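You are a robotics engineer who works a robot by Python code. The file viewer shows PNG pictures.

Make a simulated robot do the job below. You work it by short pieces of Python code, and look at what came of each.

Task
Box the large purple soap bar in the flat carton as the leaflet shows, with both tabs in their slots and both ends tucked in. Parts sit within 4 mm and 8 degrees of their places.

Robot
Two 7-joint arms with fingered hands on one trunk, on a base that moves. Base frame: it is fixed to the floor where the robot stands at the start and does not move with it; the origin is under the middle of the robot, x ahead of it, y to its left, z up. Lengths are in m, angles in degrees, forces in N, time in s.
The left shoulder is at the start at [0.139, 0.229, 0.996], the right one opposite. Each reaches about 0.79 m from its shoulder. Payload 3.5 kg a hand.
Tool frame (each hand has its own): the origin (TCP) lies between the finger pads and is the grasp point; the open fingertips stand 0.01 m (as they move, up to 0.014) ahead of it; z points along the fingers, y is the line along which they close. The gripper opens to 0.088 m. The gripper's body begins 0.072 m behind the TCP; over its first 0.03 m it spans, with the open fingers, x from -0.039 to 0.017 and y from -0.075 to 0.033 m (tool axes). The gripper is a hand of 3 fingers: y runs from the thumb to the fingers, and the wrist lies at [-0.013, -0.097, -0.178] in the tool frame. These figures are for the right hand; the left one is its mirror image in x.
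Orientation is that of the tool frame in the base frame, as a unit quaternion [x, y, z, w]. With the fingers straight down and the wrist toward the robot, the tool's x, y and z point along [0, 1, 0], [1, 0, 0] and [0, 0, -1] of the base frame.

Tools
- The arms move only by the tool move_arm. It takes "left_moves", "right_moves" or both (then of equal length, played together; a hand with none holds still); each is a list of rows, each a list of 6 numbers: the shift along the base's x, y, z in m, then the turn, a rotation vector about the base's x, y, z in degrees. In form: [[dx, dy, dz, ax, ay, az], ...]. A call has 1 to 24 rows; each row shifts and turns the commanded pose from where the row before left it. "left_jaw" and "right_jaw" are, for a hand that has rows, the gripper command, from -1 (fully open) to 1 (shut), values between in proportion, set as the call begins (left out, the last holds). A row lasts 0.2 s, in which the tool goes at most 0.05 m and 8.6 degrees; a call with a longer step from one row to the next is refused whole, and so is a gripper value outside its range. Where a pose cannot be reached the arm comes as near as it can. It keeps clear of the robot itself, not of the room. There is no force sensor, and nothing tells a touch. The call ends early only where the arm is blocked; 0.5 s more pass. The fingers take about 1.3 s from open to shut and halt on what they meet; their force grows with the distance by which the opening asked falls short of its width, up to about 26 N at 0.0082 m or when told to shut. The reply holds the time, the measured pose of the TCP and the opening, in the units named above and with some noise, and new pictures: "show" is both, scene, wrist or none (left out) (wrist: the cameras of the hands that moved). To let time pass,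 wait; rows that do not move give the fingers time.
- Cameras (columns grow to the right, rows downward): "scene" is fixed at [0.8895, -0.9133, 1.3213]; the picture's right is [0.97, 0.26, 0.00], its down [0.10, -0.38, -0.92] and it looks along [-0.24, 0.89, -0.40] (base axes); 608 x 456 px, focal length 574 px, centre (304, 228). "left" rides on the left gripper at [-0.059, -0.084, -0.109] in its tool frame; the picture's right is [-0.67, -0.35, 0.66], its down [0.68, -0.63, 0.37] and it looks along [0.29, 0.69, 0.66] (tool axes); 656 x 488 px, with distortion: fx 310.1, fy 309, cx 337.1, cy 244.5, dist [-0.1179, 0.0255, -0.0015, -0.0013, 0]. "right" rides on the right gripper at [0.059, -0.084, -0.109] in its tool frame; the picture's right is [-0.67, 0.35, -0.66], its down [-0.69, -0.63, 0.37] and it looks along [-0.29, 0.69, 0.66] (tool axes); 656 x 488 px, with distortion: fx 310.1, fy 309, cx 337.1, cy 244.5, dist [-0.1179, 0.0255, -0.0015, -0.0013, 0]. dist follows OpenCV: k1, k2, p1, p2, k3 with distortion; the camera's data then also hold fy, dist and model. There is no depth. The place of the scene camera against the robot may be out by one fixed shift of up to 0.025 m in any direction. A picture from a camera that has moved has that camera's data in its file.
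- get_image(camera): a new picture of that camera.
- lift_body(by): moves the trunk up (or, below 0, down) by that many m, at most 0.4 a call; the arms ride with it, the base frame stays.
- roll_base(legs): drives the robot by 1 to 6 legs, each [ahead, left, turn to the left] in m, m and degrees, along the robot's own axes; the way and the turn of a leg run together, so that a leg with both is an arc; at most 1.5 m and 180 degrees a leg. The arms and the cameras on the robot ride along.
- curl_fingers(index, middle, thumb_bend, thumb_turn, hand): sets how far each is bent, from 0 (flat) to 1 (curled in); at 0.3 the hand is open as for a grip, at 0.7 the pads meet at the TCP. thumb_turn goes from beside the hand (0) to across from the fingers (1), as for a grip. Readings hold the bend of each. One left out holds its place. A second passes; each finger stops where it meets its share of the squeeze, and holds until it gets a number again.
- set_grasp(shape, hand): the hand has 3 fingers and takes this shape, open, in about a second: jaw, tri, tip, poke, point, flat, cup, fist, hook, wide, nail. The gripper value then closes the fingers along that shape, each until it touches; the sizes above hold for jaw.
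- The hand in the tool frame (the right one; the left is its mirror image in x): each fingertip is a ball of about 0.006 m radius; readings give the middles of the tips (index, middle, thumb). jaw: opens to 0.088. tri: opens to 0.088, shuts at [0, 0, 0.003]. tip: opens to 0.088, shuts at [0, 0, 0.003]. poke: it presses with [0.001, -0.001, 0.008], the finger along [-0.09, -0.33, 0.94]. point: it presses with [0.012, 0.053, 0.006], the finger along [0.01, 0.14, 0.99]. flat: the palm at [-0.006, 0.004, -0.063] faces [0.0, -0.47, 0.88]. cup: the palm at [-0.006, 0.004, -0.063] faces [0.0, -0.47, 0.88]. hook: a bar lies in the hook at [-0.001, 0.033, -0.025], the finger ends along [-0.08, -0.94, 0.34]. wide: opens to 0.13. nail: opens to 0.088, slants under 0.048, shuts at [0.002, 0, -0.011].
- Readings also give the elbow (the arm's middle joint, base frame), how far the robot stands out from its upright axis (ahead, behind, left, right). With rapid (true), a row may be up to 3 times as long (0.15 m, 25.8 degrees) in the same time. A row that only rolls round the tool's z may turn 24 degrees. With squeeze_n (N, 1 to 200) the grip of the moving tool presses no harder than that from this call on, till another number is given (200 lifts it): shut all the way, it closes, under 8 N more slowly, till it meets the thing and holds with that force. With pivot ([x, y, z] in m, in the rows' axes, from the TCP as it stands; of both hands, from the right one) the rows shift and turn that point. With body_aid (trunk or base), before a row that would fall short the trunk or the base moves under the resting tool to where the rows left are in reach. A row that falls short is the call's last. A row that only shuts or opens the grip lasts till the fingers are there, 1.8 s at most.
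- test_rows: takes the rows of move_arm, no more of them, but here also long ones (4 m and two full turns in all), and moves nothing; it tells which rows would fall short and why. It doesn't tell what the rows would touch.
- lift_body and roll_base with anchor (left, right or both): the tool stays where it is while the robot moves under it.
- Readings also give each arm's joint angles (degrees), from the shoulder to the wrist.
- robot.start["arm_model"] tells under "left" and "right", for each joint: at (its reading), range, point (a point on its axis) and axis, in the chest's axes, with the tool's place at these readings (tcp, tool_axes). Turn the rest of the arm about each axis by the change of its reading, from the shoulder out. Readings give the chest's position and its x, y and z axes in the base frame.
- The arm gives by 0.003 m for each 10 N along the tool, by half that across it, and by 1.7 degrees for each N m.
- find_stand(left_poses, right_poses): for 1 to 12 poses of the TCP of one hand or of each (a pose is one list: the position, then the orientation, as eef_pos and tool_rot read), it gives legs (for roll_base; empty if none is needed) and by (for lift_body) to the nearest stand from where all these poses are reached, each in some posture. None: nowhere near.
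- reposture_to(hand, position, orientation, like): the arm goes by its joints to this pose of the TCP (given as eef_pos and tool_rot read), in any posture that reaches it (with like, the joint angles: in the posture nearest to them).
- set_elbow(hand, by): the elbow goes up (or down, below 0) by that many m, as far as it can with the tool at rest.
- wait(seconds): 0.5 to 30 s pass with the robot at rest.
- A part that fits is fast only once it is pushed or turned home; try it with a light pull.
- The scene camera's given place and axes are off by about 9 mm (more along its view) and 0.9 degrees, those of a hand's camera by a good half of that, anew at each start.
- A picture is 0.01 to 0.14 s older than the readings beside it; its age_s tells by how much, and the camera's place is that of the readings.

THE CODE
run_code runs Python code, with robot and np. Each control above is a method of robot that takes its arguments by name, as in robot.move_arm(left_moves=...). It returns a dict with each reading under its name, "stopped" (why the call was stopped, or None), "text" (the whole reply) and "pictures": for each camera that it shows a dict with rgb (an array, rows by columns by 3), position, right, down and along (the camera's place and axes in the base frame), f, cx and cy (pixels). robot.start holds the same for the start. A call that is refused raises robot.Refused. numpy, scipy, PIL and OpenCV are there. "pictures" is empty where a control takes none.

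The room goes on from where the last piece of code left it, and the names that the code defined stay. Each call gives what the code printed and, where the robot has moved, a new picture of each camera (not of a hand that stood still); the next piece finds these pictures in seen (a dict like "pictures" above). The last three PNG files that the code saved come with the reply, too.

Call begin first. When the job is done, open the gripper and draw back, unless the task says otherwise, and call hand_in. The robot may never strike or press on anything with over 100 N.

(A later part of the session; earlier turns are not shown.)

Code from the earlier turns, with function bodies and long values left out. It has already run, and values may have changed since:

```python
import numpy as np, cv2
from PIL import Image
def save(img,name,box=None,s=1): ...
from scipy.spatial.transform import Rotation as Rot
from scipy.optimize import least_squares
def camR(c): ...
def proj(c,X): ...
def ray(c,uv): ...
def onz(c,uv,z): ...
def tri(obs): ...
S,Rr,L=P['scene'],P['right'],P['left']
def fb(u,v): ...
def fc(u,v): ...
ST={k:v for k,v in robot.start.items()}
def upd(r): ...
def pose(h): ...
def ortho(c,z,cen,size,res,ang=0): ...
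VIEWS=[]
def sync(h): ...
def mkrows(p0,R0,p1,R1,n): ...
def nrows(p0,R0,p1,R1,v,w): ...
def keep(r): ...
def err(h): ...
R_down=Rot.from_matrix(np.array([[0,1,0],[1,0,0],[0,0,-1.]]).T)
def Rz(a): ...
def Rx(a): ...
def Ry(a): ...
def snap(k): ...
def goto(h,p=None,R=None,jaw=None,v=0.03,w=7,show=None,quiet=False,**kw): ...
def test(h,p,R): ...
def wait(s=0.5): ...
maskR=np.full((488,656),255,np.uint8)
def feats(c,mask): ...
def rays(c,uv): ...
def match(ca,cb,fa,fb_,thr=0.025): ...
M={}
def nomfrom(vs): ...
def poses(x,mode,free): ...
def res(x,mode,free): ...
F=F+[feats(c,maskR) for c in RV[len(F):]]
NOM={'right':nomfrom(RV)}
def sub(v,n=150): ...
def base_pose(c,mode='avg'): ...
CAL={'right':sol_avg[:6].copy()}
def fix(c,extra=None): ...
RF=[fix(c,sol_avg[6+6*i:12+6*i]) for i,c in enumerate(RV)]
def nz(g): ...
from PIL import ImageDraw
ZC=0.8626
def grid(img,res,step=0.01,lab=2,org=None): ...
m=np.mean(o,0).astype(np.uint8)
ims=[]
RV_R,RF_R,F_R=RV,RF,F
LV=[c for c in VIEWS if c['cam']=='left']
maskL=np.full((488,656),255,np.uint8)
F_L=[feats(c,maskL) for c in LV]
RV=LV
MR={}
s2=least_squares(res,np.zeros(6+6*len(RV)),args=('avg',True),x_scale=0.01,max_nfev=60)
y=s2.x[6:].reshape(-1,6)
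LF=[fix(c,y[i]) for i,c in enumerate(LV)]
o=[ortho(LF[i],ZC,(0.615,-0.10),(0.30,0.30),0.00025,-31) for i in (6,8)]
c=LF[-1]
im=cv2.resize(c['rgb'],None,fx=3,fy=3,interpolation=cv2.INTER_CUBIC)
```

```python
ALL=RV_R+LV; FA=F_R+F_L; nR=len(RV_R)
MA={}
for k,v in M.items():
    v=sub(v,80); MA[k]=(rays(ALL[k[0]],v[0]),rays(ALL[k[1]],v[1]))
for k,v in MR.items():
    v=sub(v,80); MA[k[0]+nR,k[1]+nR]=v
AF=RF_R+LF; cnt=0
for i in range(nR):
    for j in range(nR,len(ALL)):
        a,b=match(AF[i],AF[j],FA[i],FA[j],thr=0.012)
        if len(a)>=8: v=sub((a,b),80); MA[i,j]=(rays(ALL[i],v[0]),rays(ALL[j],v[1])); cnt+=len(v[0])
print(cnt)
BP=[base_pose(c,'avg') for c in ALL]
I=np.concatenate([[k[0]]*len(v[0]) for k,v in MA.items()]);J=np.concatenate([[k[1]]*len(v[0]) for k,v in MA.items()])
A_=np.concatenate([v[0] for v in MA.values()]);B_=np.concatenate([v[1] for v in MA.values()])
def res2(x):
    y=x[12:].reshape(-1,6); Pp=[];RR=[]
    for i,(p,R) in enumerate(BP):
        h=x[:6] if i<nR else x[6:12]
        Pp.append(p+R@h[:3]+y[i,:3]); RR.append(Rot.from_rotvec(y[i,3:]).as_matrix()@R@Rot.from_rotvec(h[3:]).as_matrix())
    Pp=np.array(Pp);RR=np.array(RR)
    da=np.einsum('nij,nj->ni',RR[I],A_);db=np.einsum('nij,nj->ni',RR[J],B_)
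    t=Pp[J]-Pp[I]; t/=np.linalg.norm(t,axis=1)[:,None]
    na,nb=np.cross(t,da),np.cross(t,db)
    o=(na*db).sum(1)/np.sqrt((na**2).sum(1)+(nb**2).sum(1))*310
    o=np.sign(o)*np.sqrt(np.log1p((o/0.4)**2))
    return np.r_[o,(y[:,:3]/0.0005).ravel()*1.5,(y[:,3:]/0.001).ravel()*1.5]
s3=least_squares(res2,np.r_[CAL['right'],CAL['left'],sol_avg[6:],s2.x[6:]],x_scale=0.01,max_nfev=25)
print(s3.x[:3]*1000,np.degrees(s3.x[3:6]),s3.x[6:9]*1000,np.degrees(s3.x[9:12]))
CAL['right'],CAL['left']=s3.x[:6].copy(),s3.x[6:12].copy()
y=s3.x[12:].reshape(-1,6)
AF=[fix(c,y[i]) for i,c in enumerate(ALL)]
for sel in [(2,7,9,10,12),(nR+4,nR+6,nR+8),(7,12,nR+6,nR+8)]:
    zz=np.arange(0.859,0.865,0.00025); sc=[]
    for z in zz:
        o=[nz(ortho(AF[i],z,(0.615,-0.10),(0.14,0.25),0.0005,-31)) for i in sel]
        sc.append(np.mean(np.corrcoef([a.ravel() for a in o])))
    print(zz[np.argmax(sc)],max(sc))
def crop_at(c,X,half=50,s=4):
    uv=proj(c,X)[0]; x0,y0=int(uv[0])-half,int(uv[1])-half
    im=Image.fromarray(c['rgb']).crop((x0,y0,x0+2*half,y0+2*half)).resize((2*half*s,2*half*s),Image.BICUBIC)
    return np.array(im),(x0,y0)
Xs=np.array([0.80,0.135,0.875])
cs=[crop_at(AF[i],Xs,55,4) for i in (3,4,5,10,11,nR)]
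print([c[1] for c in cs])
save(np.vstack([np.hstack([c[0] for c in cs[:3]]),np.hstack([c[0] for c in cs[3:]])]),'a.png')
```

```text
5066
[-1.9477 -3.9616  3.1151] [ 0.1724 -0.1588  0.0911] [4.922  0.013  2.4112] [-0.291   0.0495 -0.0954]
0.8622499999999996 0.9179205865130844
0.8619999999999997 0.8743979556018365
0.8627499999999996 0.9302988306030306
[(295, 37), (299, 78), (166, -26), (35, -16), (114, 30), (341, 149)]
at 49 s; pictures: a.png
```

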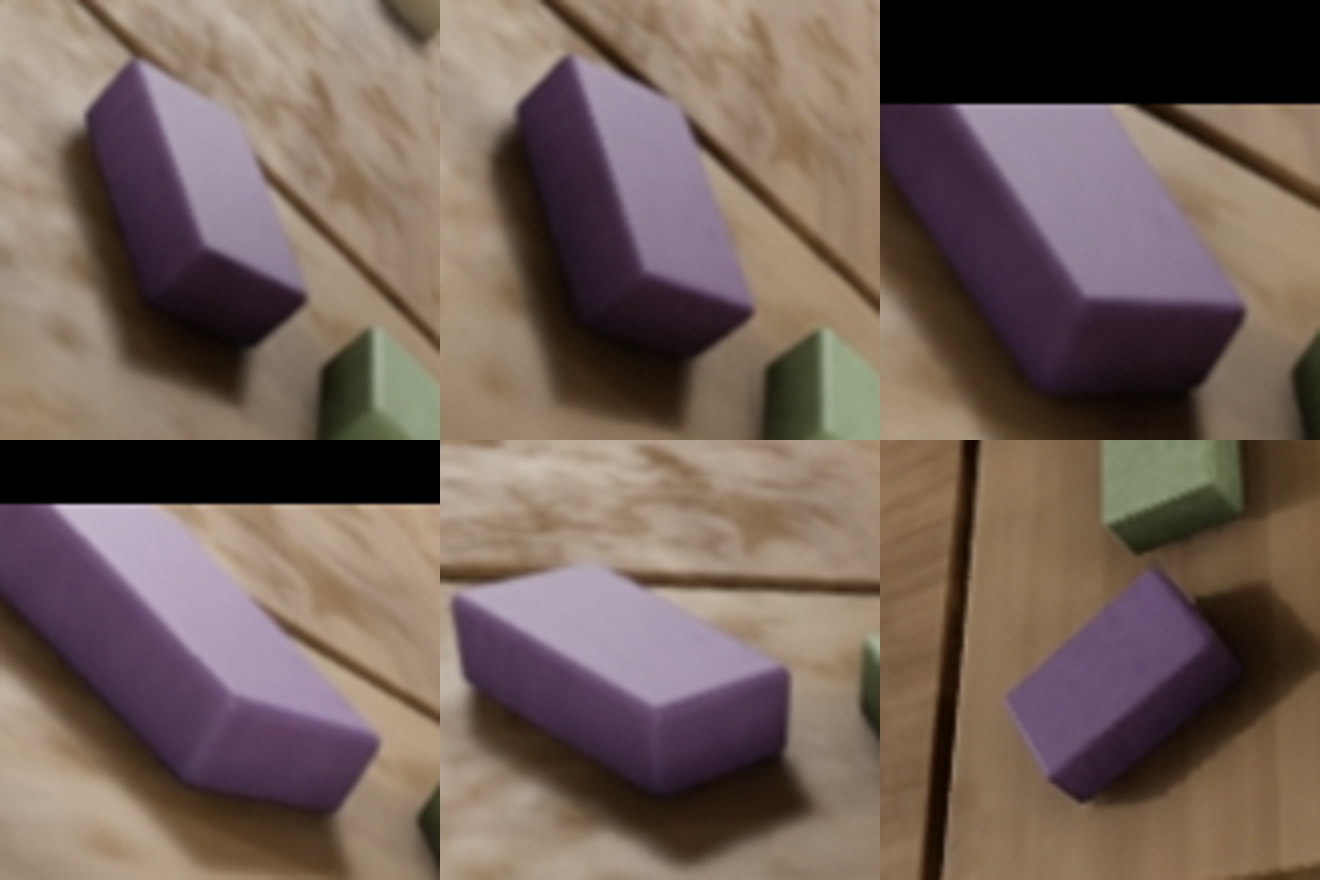

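```python
from scipy.spatial import ConvexHull
def purple_contour(c,mask,X,half=110):
    im=c['rgb'].astype(np.float32)+3
    q=(im[...,2]-im[...,1])/(im.sum(2))  # >0 for purple, <0 for wood
    q=cv2.resize(q,None,fx=4,fy=4,interpolation=cv2.INTER_CUBIC)
    b=(q>-0.005).astype(np.uint8)
    if mask is not None: 
        m4=cv2.resize(mask,None,fx=4,fy=4,interpolation=cv2.INTER_NEAREST); b[m4==0]=0
    b=cv2.morphologyEx(b,cv2.MORPH_OPEN,np.ones((7,7),np.uint8))
    n,lab=cv2.connectedComponents(b); uv=np.clip((proj(c,X)[0]*4).astype(int),0,[b.shape[1]-1,b.shape[0]-1]); l=lab[uv[1],uv[0]]
    if l==0: return np.zeros((0,2))
    ct=max(cv2.findContours((lab==l).astype(np.uint8),cv2.RETR_EXTERNAL,cv2.CHAIN_APPROX_NONE)[0],key=len)[:,0,:]
    ok=(ct[:,0]>6)&(ct[:,1]>6)&(ct[:,0]<b.shape[1]-6)&(ct[:,1]<b.shape[0]-6)
    if mask is not None: ok&=cv2.erode(m4,np.ones((13,13),np.uint8))[ct[:,1],ct[:,0]]>0
    return ((ct[ok][::5]+.5)/4-.5)
def boxpts(x):
    cx,cy,z0,a,Lx,W,H=x
    p=np.array([[i*Lx/2,j*W/2,k*H] for i in(-1,1) for j in(-1,1) for k in(0,1)])
    return Rz(a).apply(p)+[cx,cy,z0]
def hulld(c,P3,d):
    Y=(P3-c['position'])@camR(c).T; y=Y[:,:2]/Y[:,2:]
    eq=ConvexHull(y).equations
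    return ((d[:,:2]/d[:,2:])@eq[:,:2].T+eq[:,2]).max(1)*c['f']
obs=[]
for i in (0,1,3,4,5,6,10,11,nR,nR+1,nR+3,nR+6):
    c=AF[i]; ct=purple_contour(c,maskR if i<nR else maskL,np.array([0.80,0.135,0.88]))
    if len(ct)>20: obs.append((c,rays(c,ct)))
    print(i,len(ct),end='; ')
def rs(x): return np.concatenate([hulld(c,boxpts(x),d) for c,d in obs])
s=least_squares(rs,[0.80,0.135,0.86,88,0.09,0.058,0.03],loss='soft_l1',f_scale=0.5,x_scale=[.01,.01,.01,5,.01,.01,.01])
SOAP=s.x; print(s.x,np.median(np.abs(s.fun)),[np.round(np.median(hulld(c,boxpts(s.x),d)),2) for c,d in obs])
# table height by photo-consistency of the wood
zz=np.arange(0.856,0.865,0.00025); sc=[]
for z in zz:
    o=[nz(ortho(AF[i],z,(0.665,0.07),(0.12,0.06),0.0005,-31)) for i in (5,6,nR+2,nR+3,nR+4,nR+7)]
    sc.append(np.mean(np.corrcoef([a.ravel() for a in o])))
print(zz[np.argmax(sc)],np.round(sc,2))
```

```text
0 126; 1 65; 3 141; 4 154; 5 143; 6 124; 10 155; 11 165; 13 112; 14 0; 16 142; 19 135; [ 0.7836  0.1367  0.861  84.4676  0.0894  0.0548  0.0298] 0.2092286903563912 [np.float64(0.07), np.float64(0.08), np.float64(-0.16), np.float64(-0.09), np.float64(-0.07), np.float64(0.17), np.float64(-0.03), np.float64(0.05), np.float64(0.26), np.float64(0.09), np.float64(-0.02)]
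0.8584999999999997 [0.47 0.47 0.48 0.48 0.48 0.48 0.49 0.49 0.49 0.49 0.49 0.49 0.49 0.49 0.49 0.48 0.48 0.48 0.48 0.48 0.47 0.47 0.47 0.46 0.46 0.45 0.45 0.44 0.44
 0.44 0.43 0.43 0.42 0.42 0.41 0.41 0.4 ]
at 49 s; pictures: none, as the robot has not moved
```

```python
def loc0(u,v,z=ZC): return Rz(-31).apply([u/1000,v/1000,0])+[0.615,-0.10,z]
pts=[(fb(176,326),loc0(-46.7,-107.4)),(fb(370,441),loc0(55.3,-106.8)),(fb(655,129),loc0(-47.2,110.5)),(fb(352,252),loc0(-47,-34)),(fb(555,353),loc0(54.3,-33)),(fb(243,344),loc0(-20.5,-98.6)),(fb(337,400),loc0(29.7,-98))]
FS=feats(S,None)
ms=[]
for i in (0,1,2,3,4,8,9,10,11):
    a,b=match(S,AF[i],FS,FA[i],thr=0.06)
    k=(a[:,0]>330)&(a[:,1]>110) if len(a) else []
    if len(a) and k.sum(): ms.append((rays(S,a[k]),rays(AF[i],b[k])@camR(AF[i]),AF[i]['position']))
print([len(m[0]) for m in ms])
def sc_(x):
    d=dict(S); d['position']=S['position']+x[:3]; R=Rot.from_rotvec(x[3:]).as_matrix()@camR(S).T; d['right'],d['down'],d['along']=R.T; return d
def rs(x):
    d=sc_(x); o=[3*(proj(d,X)[0]-uv) for uv,X in pts]
    for a,db,p in ms:
        da=a@camR(d); t=p-d['position']; t/=np.linalg.norm(t); na,nb=np.cross(t,da),np.cross(t,db)
        o.append((na*db).sum(1)/np.sqrt((na**2).sum(1)+(nb**2).sum(1))*400)
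    return np.concatenate(o)
s=least_squares(rs,np.zeros(6),loss='soft_l1',f_scale=1,x_scale=0.01)
s=least_squares(rs,s.x,loss='cauchy',f_scale=0.7,x_scale=0.01)
print(s.x[:3]*1000,np.degrees(s.x[3:]),s.fun[:14]/3,np.median(np.abs(s.fun[14:])))
d=sc_(s.x); CAL['scene']=(d['position'],camR(d).T)
c=fix(snap('scene'))
im=cv2.resize(c['rgb'],None,fx=3,fy=3,interpolation=cv2.INTER_CUBIC)
for h in('left','right'):
    p,R=pose(h)
    for t in ST[h+'_fingertips']:
        X=p+R.apply(t); uv=proj(c,X)[0]; dd=np.linalg.norm(X-c['position'])
        cv2.circle(im,tuple(((uv+.5)*3-.5).round().astype(int)),int(3*574*0.006/dd),(255,0,0),1)
save(im[200:650,150:1000],'a.png',s=1.5)
# leaflet corners
print(onz(c,(324,289),0.861), tri([(c,(402.5,106)),(AF[0],(330,40))]), tri([(c,(587,450)),(AF[8],(427,174))]))
print(onz(AF[9],(169,460),0.86),onz(AF[0],(91,23),0.86),onz(c,(126,287),0.86))
```

```text
[37, 42, 26, 5, 7, 42, 13, 42, 58]
[ 6.8489 -1.7361 -9.236 ] [-0.912   0.3435  0.1386] [-0.4854 -0.0911 -0.0031 -0.0093  0.7463 -0.5942 -0.0116 -0.0062 -0.7994  0.3789  0.0784  0.0465  0.8026 -0.01  ] 0.5358635888485359
[ 0.7184 -0.1622  0.861 ] (array([ 0.8102, -0.0429,  1.124 ]), [array([-0.1,  0.1]), array([ 0.1, -0.2])]) (array([ 1.0531, -0.4188,  0.8667]), [array([ 0., -0.]), array([-0.,  0.])])
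[ 0.4124 -0.2259  0.86  ] [0.7659 0.2704 0.86  ] [ 0.4145 -0.2314  0.86  ]
at 49 s; pictures: a.png
```

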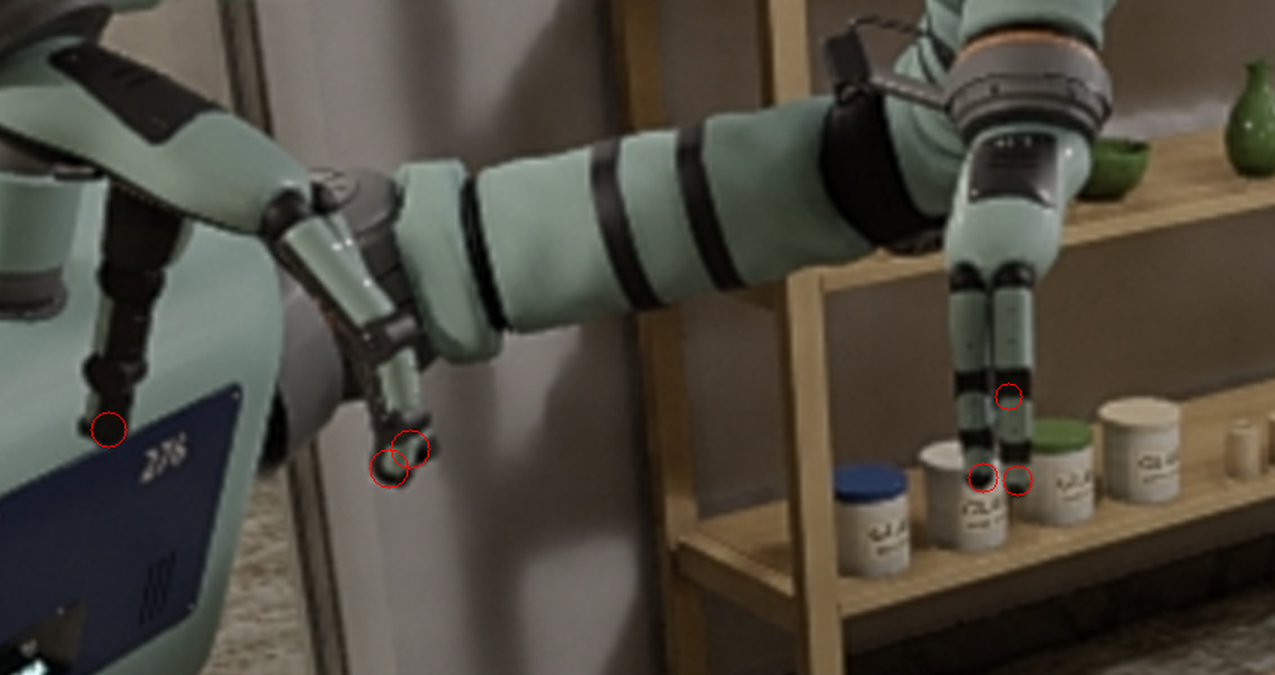

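```python
AM=robot.start['arm_model']
def rodr(a,t):
    K=np.array([[0,-a[2],a[1]],[a[2],0,-a[0]],[-a[1],a[0],0]]); return np.eye(3)+np.sin(t)*K+(1-np.cos(t))*K@K
ARM={}
for h in AM:
    m=AM[h]; ax=np.array(m['axis']); ax/=np.linalg.norm(ax,axis=1)[:,None]
    ARM[h]=dict(at=np.array(m['at']),rng=np.array(m['range']),pt=np.array(m['point']),ax=ax,tcp=np.array(m['tcp']),R=Rot.from_matrix(np.array(m['tool_axes']).T).as_matrix())
def chest(): return np.array(ST['chest position']),Rot.from_matrix(np.array(ST['chest axes']).T).as_matrix()
def fk(h,q,ch=None,full=False):
    a=ARM[h]; t,R=ch if ch is not None else chest()
    pts=[];axs=[]
    for i in range(7):
        pts.append(t+R@a['pt'][i]); axs.append(R@a['ax'][i])
        Ri=rodr(a['ax'][i],np.radians(q[i]-a['at'][i]))
        t=t+R@(a['pt'][i]-Ri@a['pt'][i]); R=R@Ri
    p=t+R@a['tcp']; Rt=R@a['R']
    return (p,Rt,np.array(pts),np.array(axs)) if full else (p,Rt)
for h in('left','right'):
    p,R=fk(h,ST[h+'_joint angles']); print(p-pose(h)[0],np.degrees((Rot.from_matrix(R)*pose(h)[1].inv()).as_rotvec()))
def ik(h,p,R,q0,ch=None,iters=60,center=0.0):
    a=ARM[h]; q=np.array(q0,float); Rm=R.as_matrix(); lo,hi=a['rng'].T
    for it in range(iters):
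        pp,RR,pts,axs=fk(h,q,ch,True)
        e=np.r_[p-pp,0.2*cv2.Rodrigues(Rm@RR.T)[0].ravel()]
        if np.linalg.norm(e)<2e-4 and (center==0 or it>25): break
        J=np.vstack([np.cross(axs,pp-pts).T,0.2*axs.T])
        act=np.ones(7)
        for _ in range(3):
            Ja=J*act; Ji=Ja.T@np.linalg.inv(Ja@Ja.T+1e-4*np.eye(6))
            dq=Ji@e
            if center and it<25:
                g=-((q-(lo+hi)/2)/((hi-lo)/2))**5*center*act
                dq=dq+(np.eye(7)-Ji@Ja)@g
            dq=np.degrees(dq); bad=((q>=hi-.5)&(dq>0))|((q<=lo+.5)&(dq<0))
            if not bad.any(): break
            act[bad]=0
        m=np.abs(dq).max()
        if m>20: dq*=20/m
        q=np.clip(q+dq,lo+.4,hi-.4)
    return q,np.linalg.norm(e)
def margin(h,q): lo,hi=ARM[h]['rng'].T; return np.minimum(q-lo,hi-q).min()
def iks(h,p,R,ch=None,n=12,seed=0):
    g=np.random.default_rng(seed); lo,hi=ARM[h]['rng'].T; out=[]
    for k in range(n):
        q0=np.r_[g.uniform(20,120),g.uniform(20,70),g.uniform(-70,10),g.uniform(50,110),g.uniform(-150,150,3)]
        q,e=ik(h,np.array(p,float),R,q0,ch,center=0.3)
        if e<1e-3 and not any(np.abs(q-o).max()<25 for o in out): out.append(q)
    return sorted(out,key=lambda q:-margin(h,q))
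for q in iks('right',[0.55,-0.15,0.9],R_down): print(q.round(0),margin('right',q).round(0),fk('right',q,None,True)[2][3])
```

```text
[-0.0051 -0.0015  0.0042] [-0.0559 -0.3631  0.0586]
[-0.0045 -0.0013  0.0026] [ 0.0641 -0.2465  0.0089]
[ 108.   72.  -63.  123.  103. -105.  110.] 21.0 [ 0.3638 -0.4334  1.0421]
[ 129.   75.  -89.  123. -131.   88. -125.] 21.0 [ 0.3439 -0.4273  1.1034]
at 49 s; pictures: none, as the robot has not moved
```

```python
goto('left',[0.48,0.18,1.06],Rz(-40)*R_down)
CH=[(0,)+chest()]
for k in range(3):
    r=upd(robot.lift_body(by=0.08)); CH.append((0.08*(k+1),)+chest())
    print(ST['chest position'],ST['chest axes'][0],ST['trunk travel left (down, up)'],pose('left')[0],pose('right')[0],ST['stands out'])
sync('left');sync('right')
print(r['text'])
```

```text
left at [0.4804 0.1778 1.0608] err [ 0.4 -2.2  0.8] [-0.4  0.2 -0.1] w 0.0876
[0.0458, -0.0001, 1.0731] [0.9712, 0.0001, -0.2384] [-0.155, 0.3] [0.4828 0.1792 1.1391] [ 0.4502 -0.2805  1.1576] [0.542, 0.244, 0.532, 0.562]
[0.0118, -0.0002, 1.1592] [0.9915, 0.0, -0.13] [-0.235, 0.22] [0.4823 0.1782 1.2198] [ 0.4514 -0.28    1.238 ] [0.542, 0.244, 0.522, 0.555]
[-0.0107, -0.0, 1.2383] [0.9984, 0.0, -0.0557] [-0.315, 0.14] [0.4816 0.1785 1.2998] [ 0.4494 -0.2808  1.3199] [0.541, 0.244, 0.514, 0.551]
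t: 55.5
left_eef_pos: [0.4816, 0.1785, 1.2998]
left_tool_rot: [0.908, 0.419, 0.001, 0.002]
left_width: 0.0876
left_shape: jaw
left_bend: [0.3, 0.3, 0.3, 0.97]
left_fingertips: [[-0.0047, 0.0489, 0.0024], [0.0087, 0.0503, 0.0029], [0.0, -0.05, 0.0007]]
left_joint angles: [95.2, 71.6, -52.6, 98.4, 130.1, -94.2, 41.8]
left_elbow: [0.2422, 0.4449, 1.3496]
right_eef_pos: [0.4494, -0.2808, 1.3199]
right_tool_rot: [0.706, 0.708, 0.003, 0.001]
right_width: 0.0878
right_shape: jaw
right_bend: [0.3, 0.3, 0.3, 0.97]
right_fingertips: [[0.0048, 0.0488, 0.0015], [-0.0089, 0.0499, 0.0028], [0.0001, -0.0497, 0.0014]]
right_joint angles: [101.3, 87.0, -57.9, 108.6, -122.0, 107.3, -167.1]
right_elbow: [0.1738, -0.4822, 1.3732]
trunk travel left (down, up): [-0.315, 0.14]
robot x, y, heading: [-0.0007, -0.002, -0.1]
stands out: [0.541, 0.244, 0.514, 0.551]
chest position: [-0.0107, -0.0, 1.2383]
chest axes: [[0.9984, 0.0, -0.0557], [0.0, 1.0, 0.0002], [0.0557, -0.0002, 0.9984]]
at 55 s; pictures: scene, right, left
```

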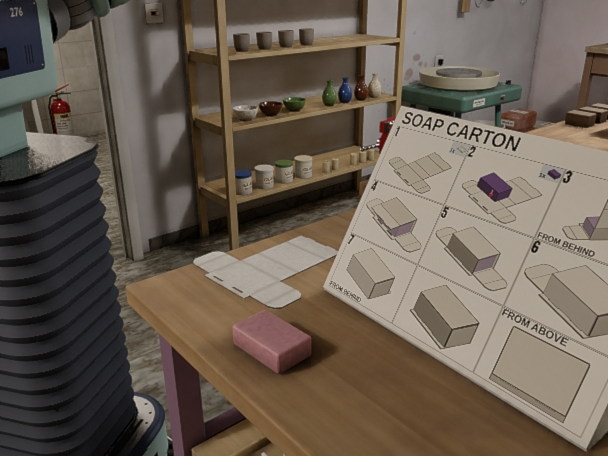

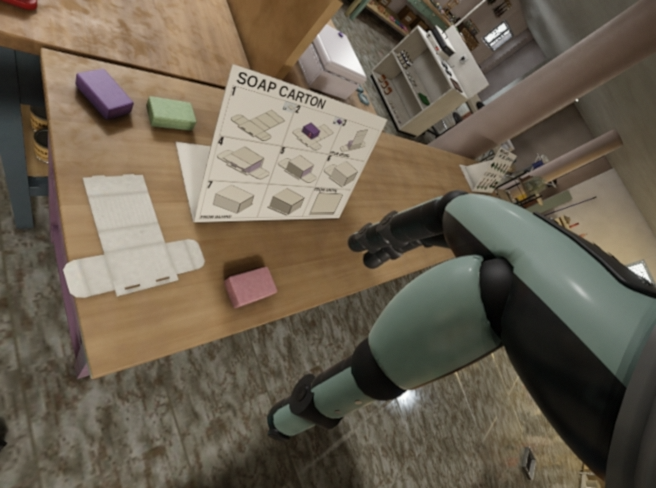

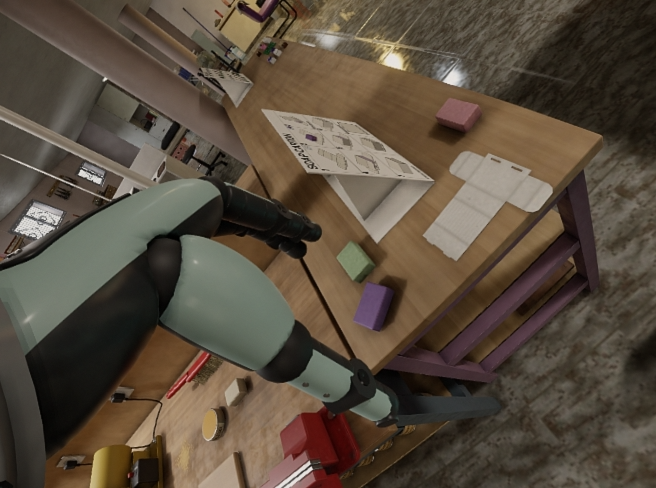

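```python
upd(robot.set_grasp(shape='fist',hand='left'))
print(test('left',[0.50,0.04,1.22],Rz(-90)*R_down))
goto('left',[0.50,0.04,1.22],Rz(-90)*R_down)
print(test('right',[0.44,-0.05,1.27],R_down))
goto('right',[0.44,-0.05,1.27],R_down)
def prof(c,h='right',res=0.0002,size=(0.16,0.16),cen=(0,-0.04),x0=0.0):
    # picture rectified onto the tool's y-z plane (y right, z down)
    p,R=pose(h); n=(int(size[0]/res),int(size[1]/res))
    jj,ii=np.meshgrid(np.arange(n[0]),np.arange(n[1]))
    T=np.stack([0*jj+x0,cen[0]+(jj-n[0]/2)*res,cen[1]+(ii-n[1]/2)*res],-1).reshape(-1,3)
    uv=proj(c,p+R.apply(T)).reshape(n[1],n[0],2).astype(np.float32)
    im=cv2.remap(c['rgb'],uv[...,0],uv[...,1],cv2.INTER_CUBIC)
    im=(255*(im/255.)**0.6).astype(np.uint8)
    for t in ST[h+'_fingertips']:
        cv2.circle(im,(int(n[0]/2+(t[1]-cen[0])/res),int(n[1]/2+(t[2]-cen[1])/res)),int(0.006/res),(255,0,0),1)
    return grid(im,res,org=(n[0]/2-cen[0]/res,n[1]/2-cen[1]/res))
def grip(h,j,**kw):
    r=upd(robot.move_arm(**{h+'_moves':[[0]*6],h+'_jaw':j},**kw)); return r
upd(robot.set_grasp(shape='nail',hand='right')); wait()
print(ST['right_fingertips'],ST['right_bend'],ST['right_width'])
c=fix(snap('left')); a=prof(c)
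grip('right',0.2); wait(); print(ST['right_fingertips'],ST['right_bend'],ST['right_width'])
c=fix(snap('left')); b=prof(c)
save(np.hstack([a,b]),'a.png')
```

```text
every row is in reach
left fingertips at the last pose, as now bent (base frame): [[0.494, 0.043, 1.266], [0.508, 0.045, 1.267], [0.475, 0.014, 1.238]]
left at [0.4998 0.0394 1.2209] err [-0.2 -0.6  0.9] [-0.   0.5  0.1] w 0.0
every row is in reach
right fingertips at the last pose, as now bent (base frame): [[0.489, -0.043, 1.269], [0.49, -0.057, 1.268], [0.39, -0.048, 1.27]]
right at [ 0.4398 -0.0469  1.2694] err [-0.2  3.1 -0.6] [-0.2  0.1  0.2] w 0.0878
[[0.0004, 0.0494, 0.0026], [-0.0071, -0.003, -0.0388], [0.0001, -0.0497, 0.0014]] [0.3, 0.93, 0.33, 0.97] 0.0879
[[0.0011, 0.0237, -0.0117], [-0.0071, -0.003, -0.0388], [0.0014, -0.0238, -0.0119]] [0.63, 0.93, 0.42, 1.0] 0.0369
at 65 s; pictures: scene, right, left, a.png
```

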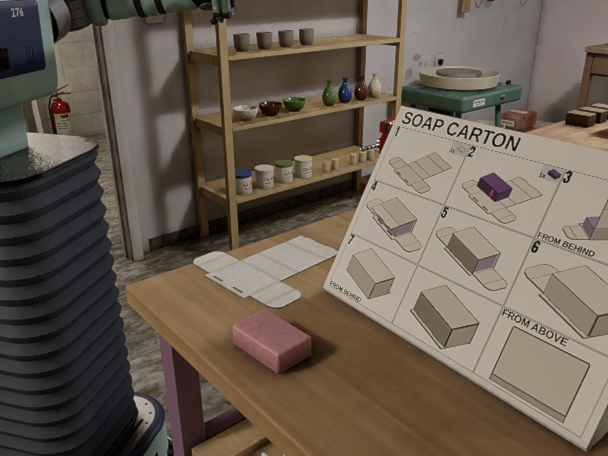

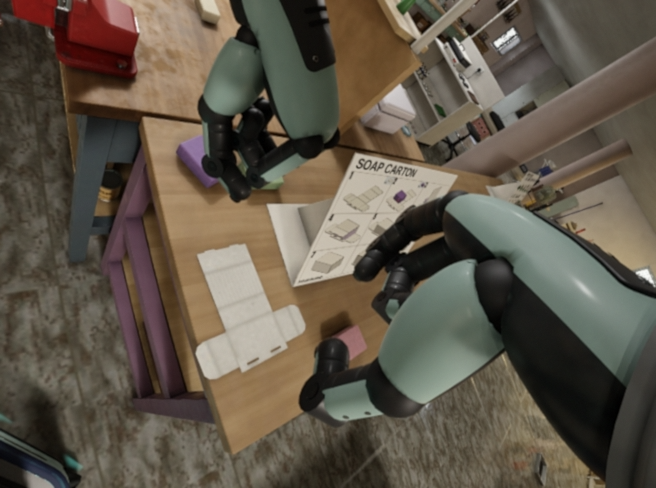

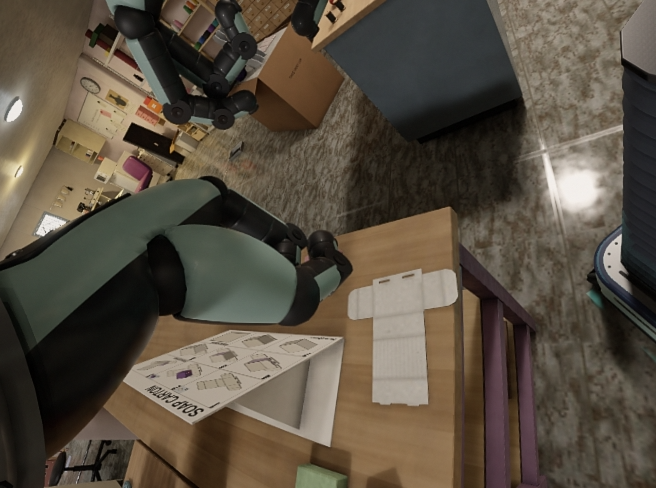

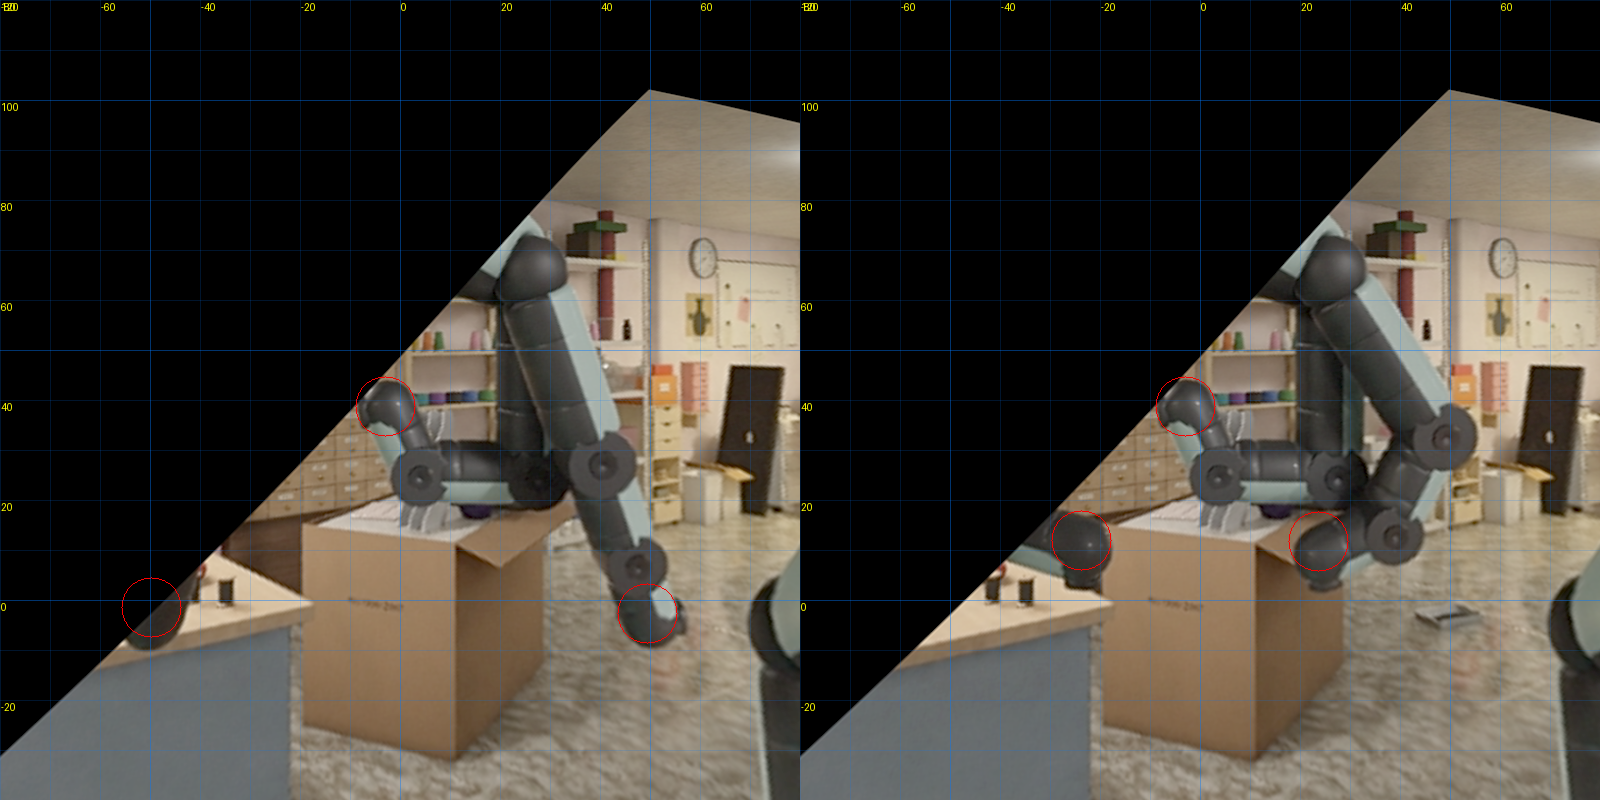

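```python
goto('left',[0.52,0.06,1.28],Rz(-90)*R_down)
goto('right',[0.47,-0.06,1.26],R_down); wait()
ims=[]; SH={}
def rec(n):
    wait(); SH[n]=(ST['right_fingertips'],ST['right_bend'],ST['right_width']); print(n,SH[n])
    ims.append(prof(fix(snap('left')),res=0.0003,size=(0.21,0.19),cen=(-0.01,-0.07)))
grip('right',0.7); rec('nail.7')
for s in('poke','point','tip'):
    upd(robot.set_grasp(shape=s,hand='right')); rec(s)
grip('right',0.7); rec('tip.7')
upd(robot.set_grasp(shape='jaw',hand='right')); rec('jaw')
grip('right',0.0); rec('jaw0')
grip('right',0.9); rec('jaw.9')
save(np.vstack([np.hstack(ims[:2]),np.hstack(ims[2:4])]),'a.png')
save(np.vstack([np.hstack(ims[4:6]),np.hstack(ims[6:8])]),'b.png')
```

```text
left at [0.5201 0.0581 1.2822] err [ 0.1 -1.9  2.2] [0.5 0.1 0.2] w 0.0
right at [ 0.4702 -0.0611  1.2602] err [ 0.2 -1.1  0.2] [-0.2  0.2  0.2] w 0.0369
nail.7 ([[0.0017, 0.013, -0.0101], [-0.0073, -0.0032, -0.0397], [0.0013, -0.0131, -0.0111]], [0.72, 0.93, 0.5, 1.0], 0.0132)
poke ([[0.0022, 0.0014, 0.0019], [-0.007, -0.0033, -0.04], [0.0053, -0.0017, -0.0339]], [0.71, 0.93, 1.0, 1.0], 0.0)
point ([[0.0121, 0.0521, -0.0001], [-0.0075, -0.0063, -0.0484], [0.0149, 0.026, -0.0226]], [0.29, 1.0, 1.0, 0.87], 0.0)
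tip ([[0.0005, 0.0482, 0.0017], [-0.0075, -0.0034, -0.0406], [0.0001, -0.0509, 0.001]], [0.31, 0.93, 0.33, 0.97], 0.086)
tip.7 ([[-0.0006, 0.0117, 0.0026], [-0.0074, -0.0026, -0.0394], [-0.0001, -0.0128, 0.0019]], [0.64, 0.93, 0.64, 1.0], 0.0136)
jaw ([[0.0047, 0.048, 0.0035], [-0.0092, 0.0507, 0.003], [0.0001, -0.0502, 0.0012]], [0.31, 0.3, 0.34, 0.97], 0.0814)
jaw0 ([[0.0046, 0.0282, 0.0035], [-0.0082, 0.0274, 0.003], [-0.0001, -0.0293, 0.0022]], [0.5, 0.5, 0.5, 1.0], 0.0442)
jaw.9 ([[0.0052, 0.0081, 0.003], [-0.0093, 0.008, 0.0037], [0.0002, -0.0078, 0.0021]], [0.69, 0.68, 0.68, 1.0], 0.0042)
at 84 s; pictures: scene, right, left, a.png, b.png
```

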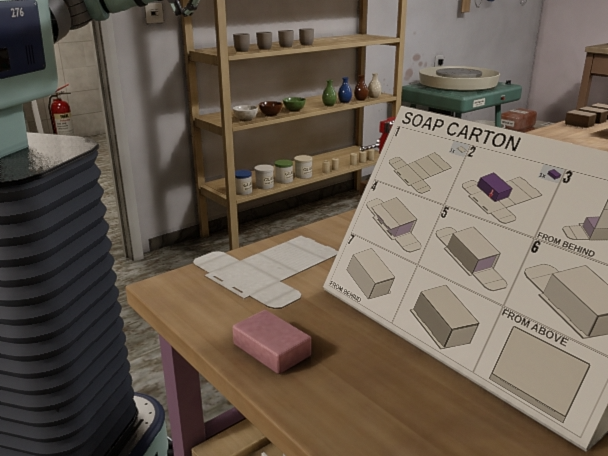

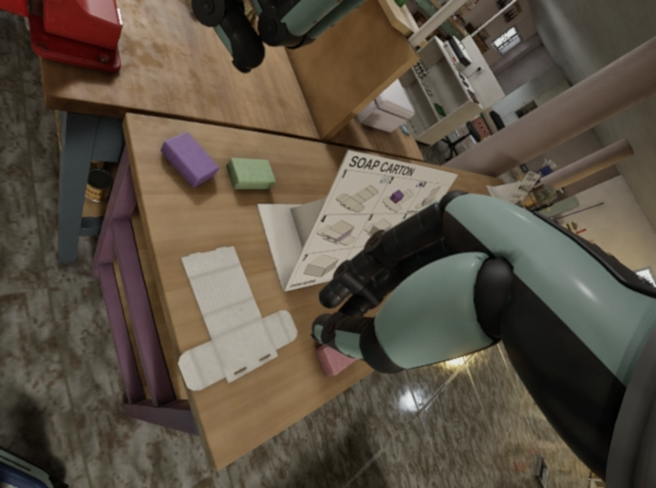

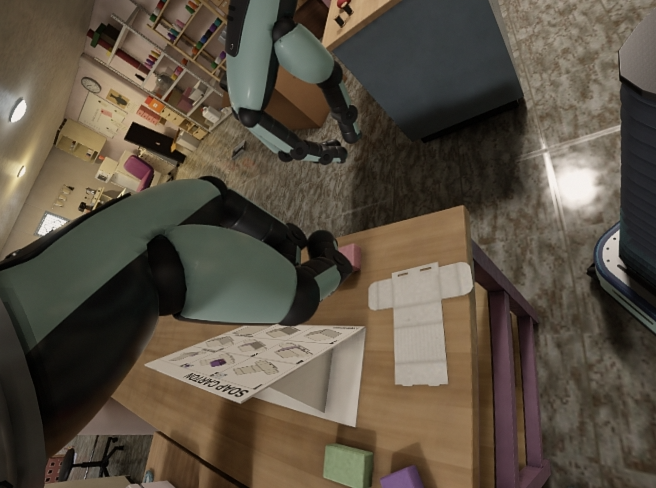

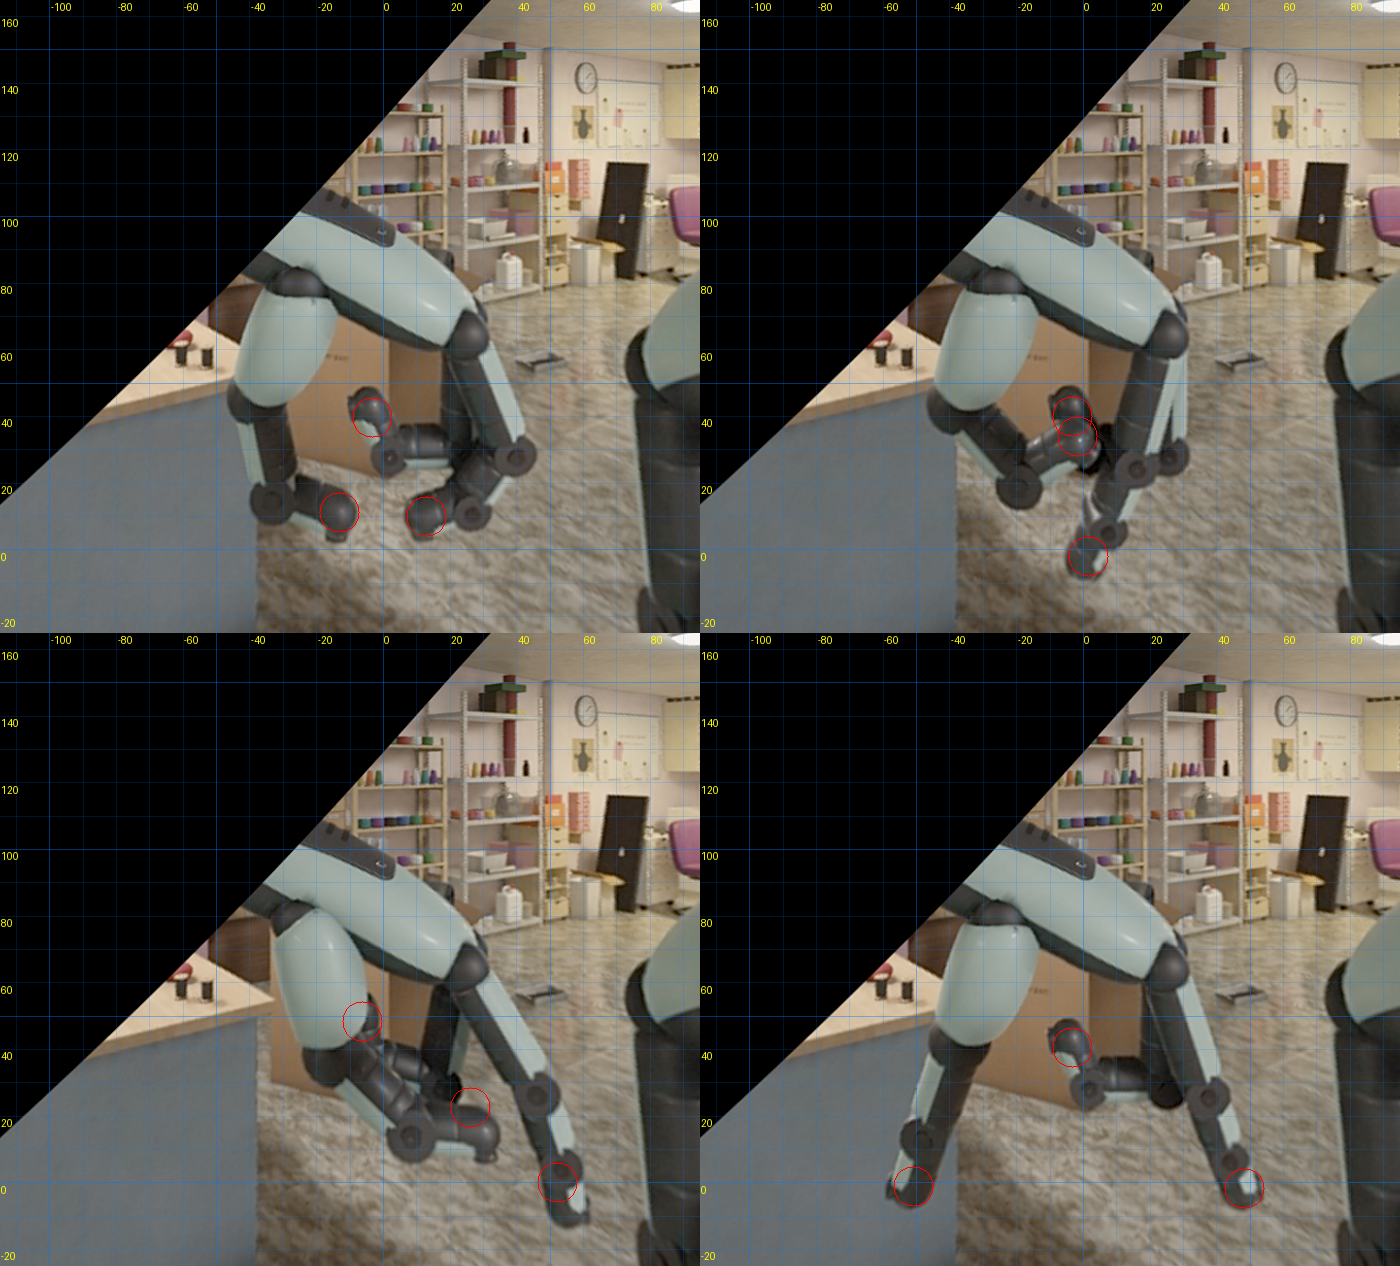

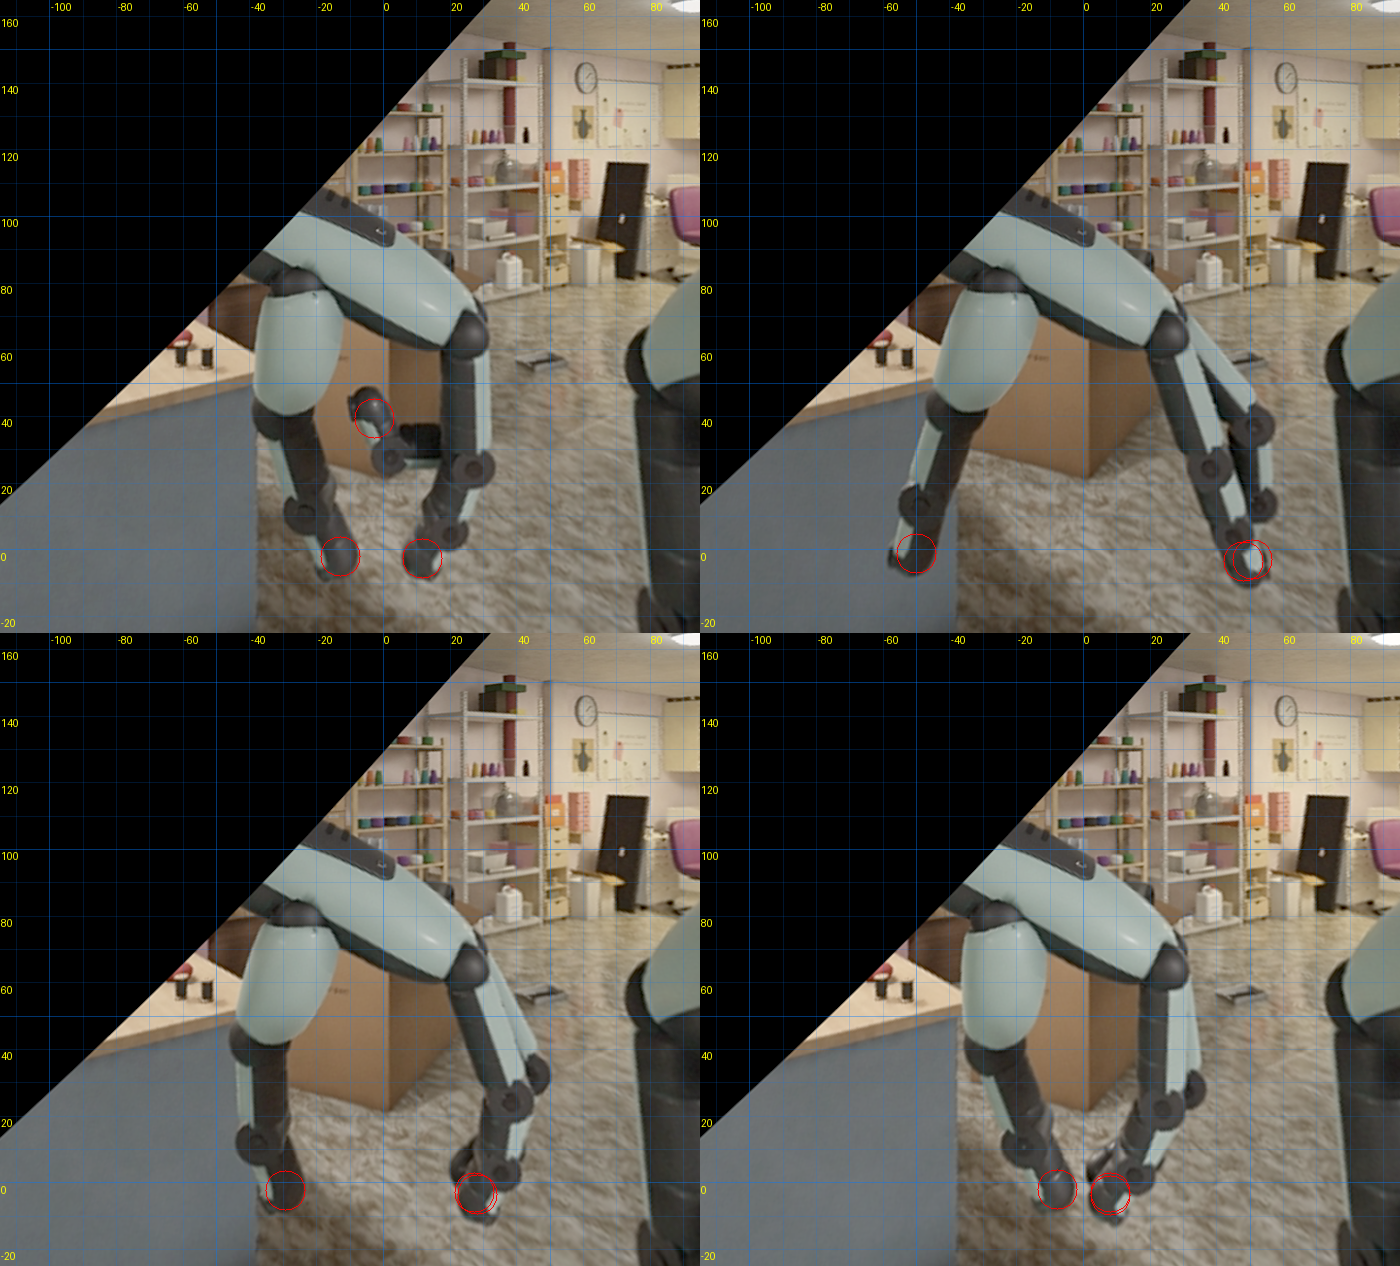

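```python
ZT=0.860
CO=loc0(4,-65,ZT); CA=-30.65
def C2W(u,v,z=0): return CO+Rz(CA).apply([u/1000,v/1000,z/1000])
def W2C(X): return Rz(-CA).apply(np.asarray(X)-CO)*1000
def RC(yaw,pitch=0,roll=0):
    # tool down; tool y along carton angle yaw; pitch>0 leans the wrist back (fingers point more along +y)
    return Rz(CA+yaw)*Ry(-pitch)*Rx(roll)*R_down
def chest_at(bx,by,hd,k):
    _,t,R=CH[k]; return Rz(hd).apply(t)+[bx,by,0],Rz(hd).as_matrix()@R
tasks=[('left',[0.784,0.137,0.878],Rz(-5.5)*R_down),('left',C2W(0,0,20),RC(-90)),('left',C2W(0,180,10),RC(-90)),('left',C2W(0,30,130),RC(-90)),('left',C2W(0,-40,30),RC(-90)),
 ('right',C2W(-65,0,10),RC(0)),('right',C2W(-65,0,10),RC(0,45)),('right',C2W(0,0,20),RC(90)),('right',C2W(0,-40,20),RC(90,45)),('right',C2W(80,0,20),RC(0)),('right',C2W(80,0,20),RC(135))]
for k in(1,2,3):
  for D in(0.44,0.52):
    b=C2W(-D*1000,40); ch=chest_at(b[0],b[1],CA,k)
    out=[]
    for h,p,R in tasks:
        s=iks(h,p,R,ch,n=5); out.append(int(margin(h,s[0])) if s else -1)
    print(k,D,out)
```

```text
1 0.44 [7, 29, 26, 29, 26, 3, 3, 29, 34, 24, 60]
1 0.52 [15, 41, 46, 43, 39, 17, 11, 48, 54, 32, 17]
2 0.44 [0, 36, 39, 34, 33, 9, 18, 41, 51, 18, 47]
2 0.52 [11, 48, 59, 50, 42, 10, 27, 57, 53, 30, -1]
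3 0.44 [-1, 43, 53, 41, 41, 0, 35, 47, 56, 14, -1]
3 0.52 [8, 38, 60, 50, 32, 5, 45, 50, 30, 30, -1]
at 84 s; pictures: none, as the robot has not moved
```

```python
goto('right',[0.40,-0.32,1.24],R_down)
upd(robot.set_grasp(shape='jaw',hand='left'))
goto('left',[0.52,0.16,1.22],Rz(-30)*R_down)
upd(robot.lift_body(by=-0.08)); sync('left');sync('right')
Rp=Rz(SOAP[3]-90)*R_down
for p,R in[([0.784,0.137,0.878],Rp),(C2W(0,0,20),RC(-90))]:
    print([(q.round(0),margin('left',q).round(0)) for q in iks('left',p,R,n=8)])
print(ST['left_joint angles'])
print(test('left',[0.784,0.137,0.96],Rp))
```

```text
right at [ 0.3976 -0.3242  1.2408] err [-2.4 -4.2  0.8] [ 0.5  0.  -0.3] w 0.0049
left at [0.5211 0.1626 1.2202] err [1.1 2.6 0.2] [-0.2 -0.1 -0.4] w 0.083
[]
[]
[93.1, 71.0, -56.3, 106.4, 113.9, -86.5, 54.8]
left hand would fall short: row 9 (row 9: the arm is stretched; short by 0.035 m and 3.0 degrees; the last pose is in reach with the trunk moved by -0.1 m; with body_aid the robot looks for a place from which the rows are in reach)
left fingertips at the last pose, as now bent (base frame): [[0.833, 0.127, 0.958], [0.835, 0.14, 0.957], [0.735, 0.141, 0.959]]
at 91 s; pictures: scene, right, left
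```

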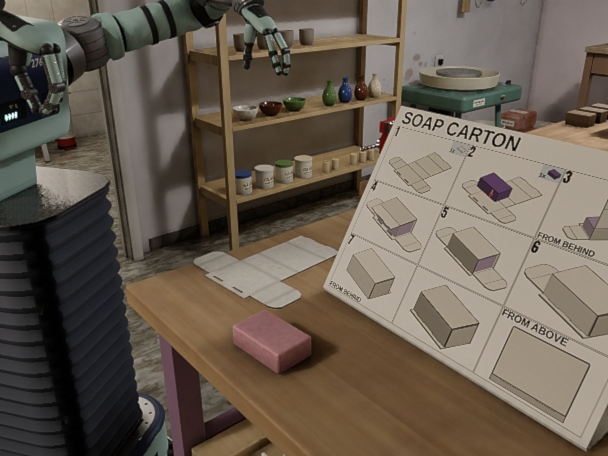

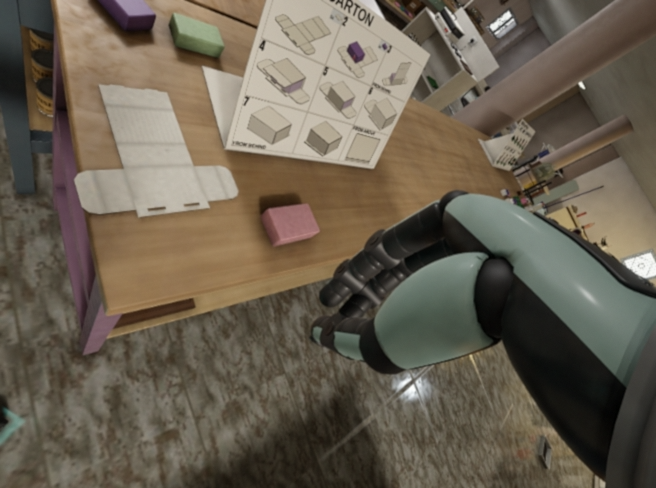

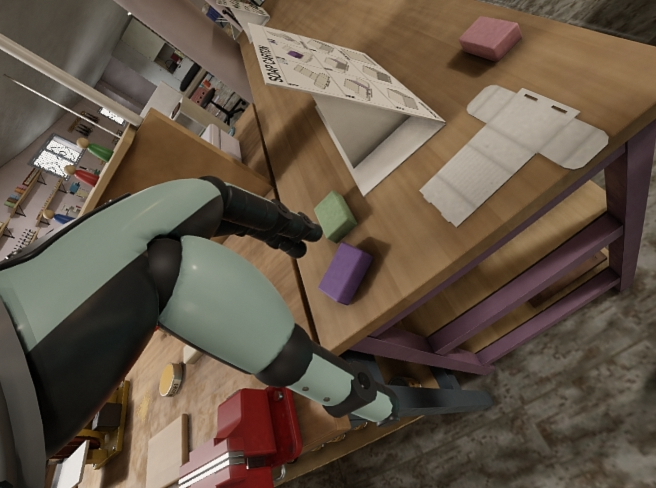

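```python
def roll_to(x,y,hd,**kw):
    bx,by,bh=ST['robot x, y, heading']
    # straight shift then turn
    d=Rz(-bh).apply([x-bx,y-by,0]); legs=[]
    if np.hypot(d[0],d[1])>0.003: legs.append([float(d[0]),float(d[1]),0])
    if abs(hd-bh)>0.5: legs.append([0,0,float(hd-bh)])
    r=upd(robot.roll_base(legs=legs,**kw)); sync('left');sync('right')
    print(ST['robot x, y, heading'],pose('left')[0],pose('right')[0]); return r
b=C2W(-500,40); print(b)
roll_to(b[0],b[1],-16)
for p,R in[([0.784,0.137,0.878],Rp),(C2W(0,0,20),RC(-90))]:
    print([(q.round(0),margin('left',q).round(0)) for q in iks('left',p,R,n=8)])
print(test('left',[0.784,0.137,0.96],Rp))
```

```text
[0.1752 0.1315 0.86  ]
[0.1733, 0.1339, -15.8] [0.7187 0.1508 1.1393] [ 0.4738 -0.2815  1.1596]
[(array([  41.,   -1.,    2.,   93.,   24., -109.,   52.]), np.float64(22.0)), (array([  98.,   50., -108.,   94., -144.,   62., -100.]), np.float64(20.0)), (array([ 44., -14.,  17.,  93., 124., 103., 151.]), np.float64(9.0)), (array([ 121.,   33., -145.,   93., -129.,   33.,  -67.]), np.float64(2.0))]
[(array([  83.,    4.,  -65.,   51., -102.,   73.,  107.]), np.float64(27.0)), (array([ 78.,   1., -52.,  50., 108., -82., -29.]), np.float64(24.0)), (array([ 116.,   -3., -138.,   50., -143.,  -51.,  -79.]), np.float64(9.0))]
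every row is in reach
left fingertips at the last pose, as now bent (base frame): [[0.833, 0.128, 0.959], [0.835, 0.141, 0.958], [0.735, 0.142, 0.96]]
at 94 s; pictures: scene, right, left
```

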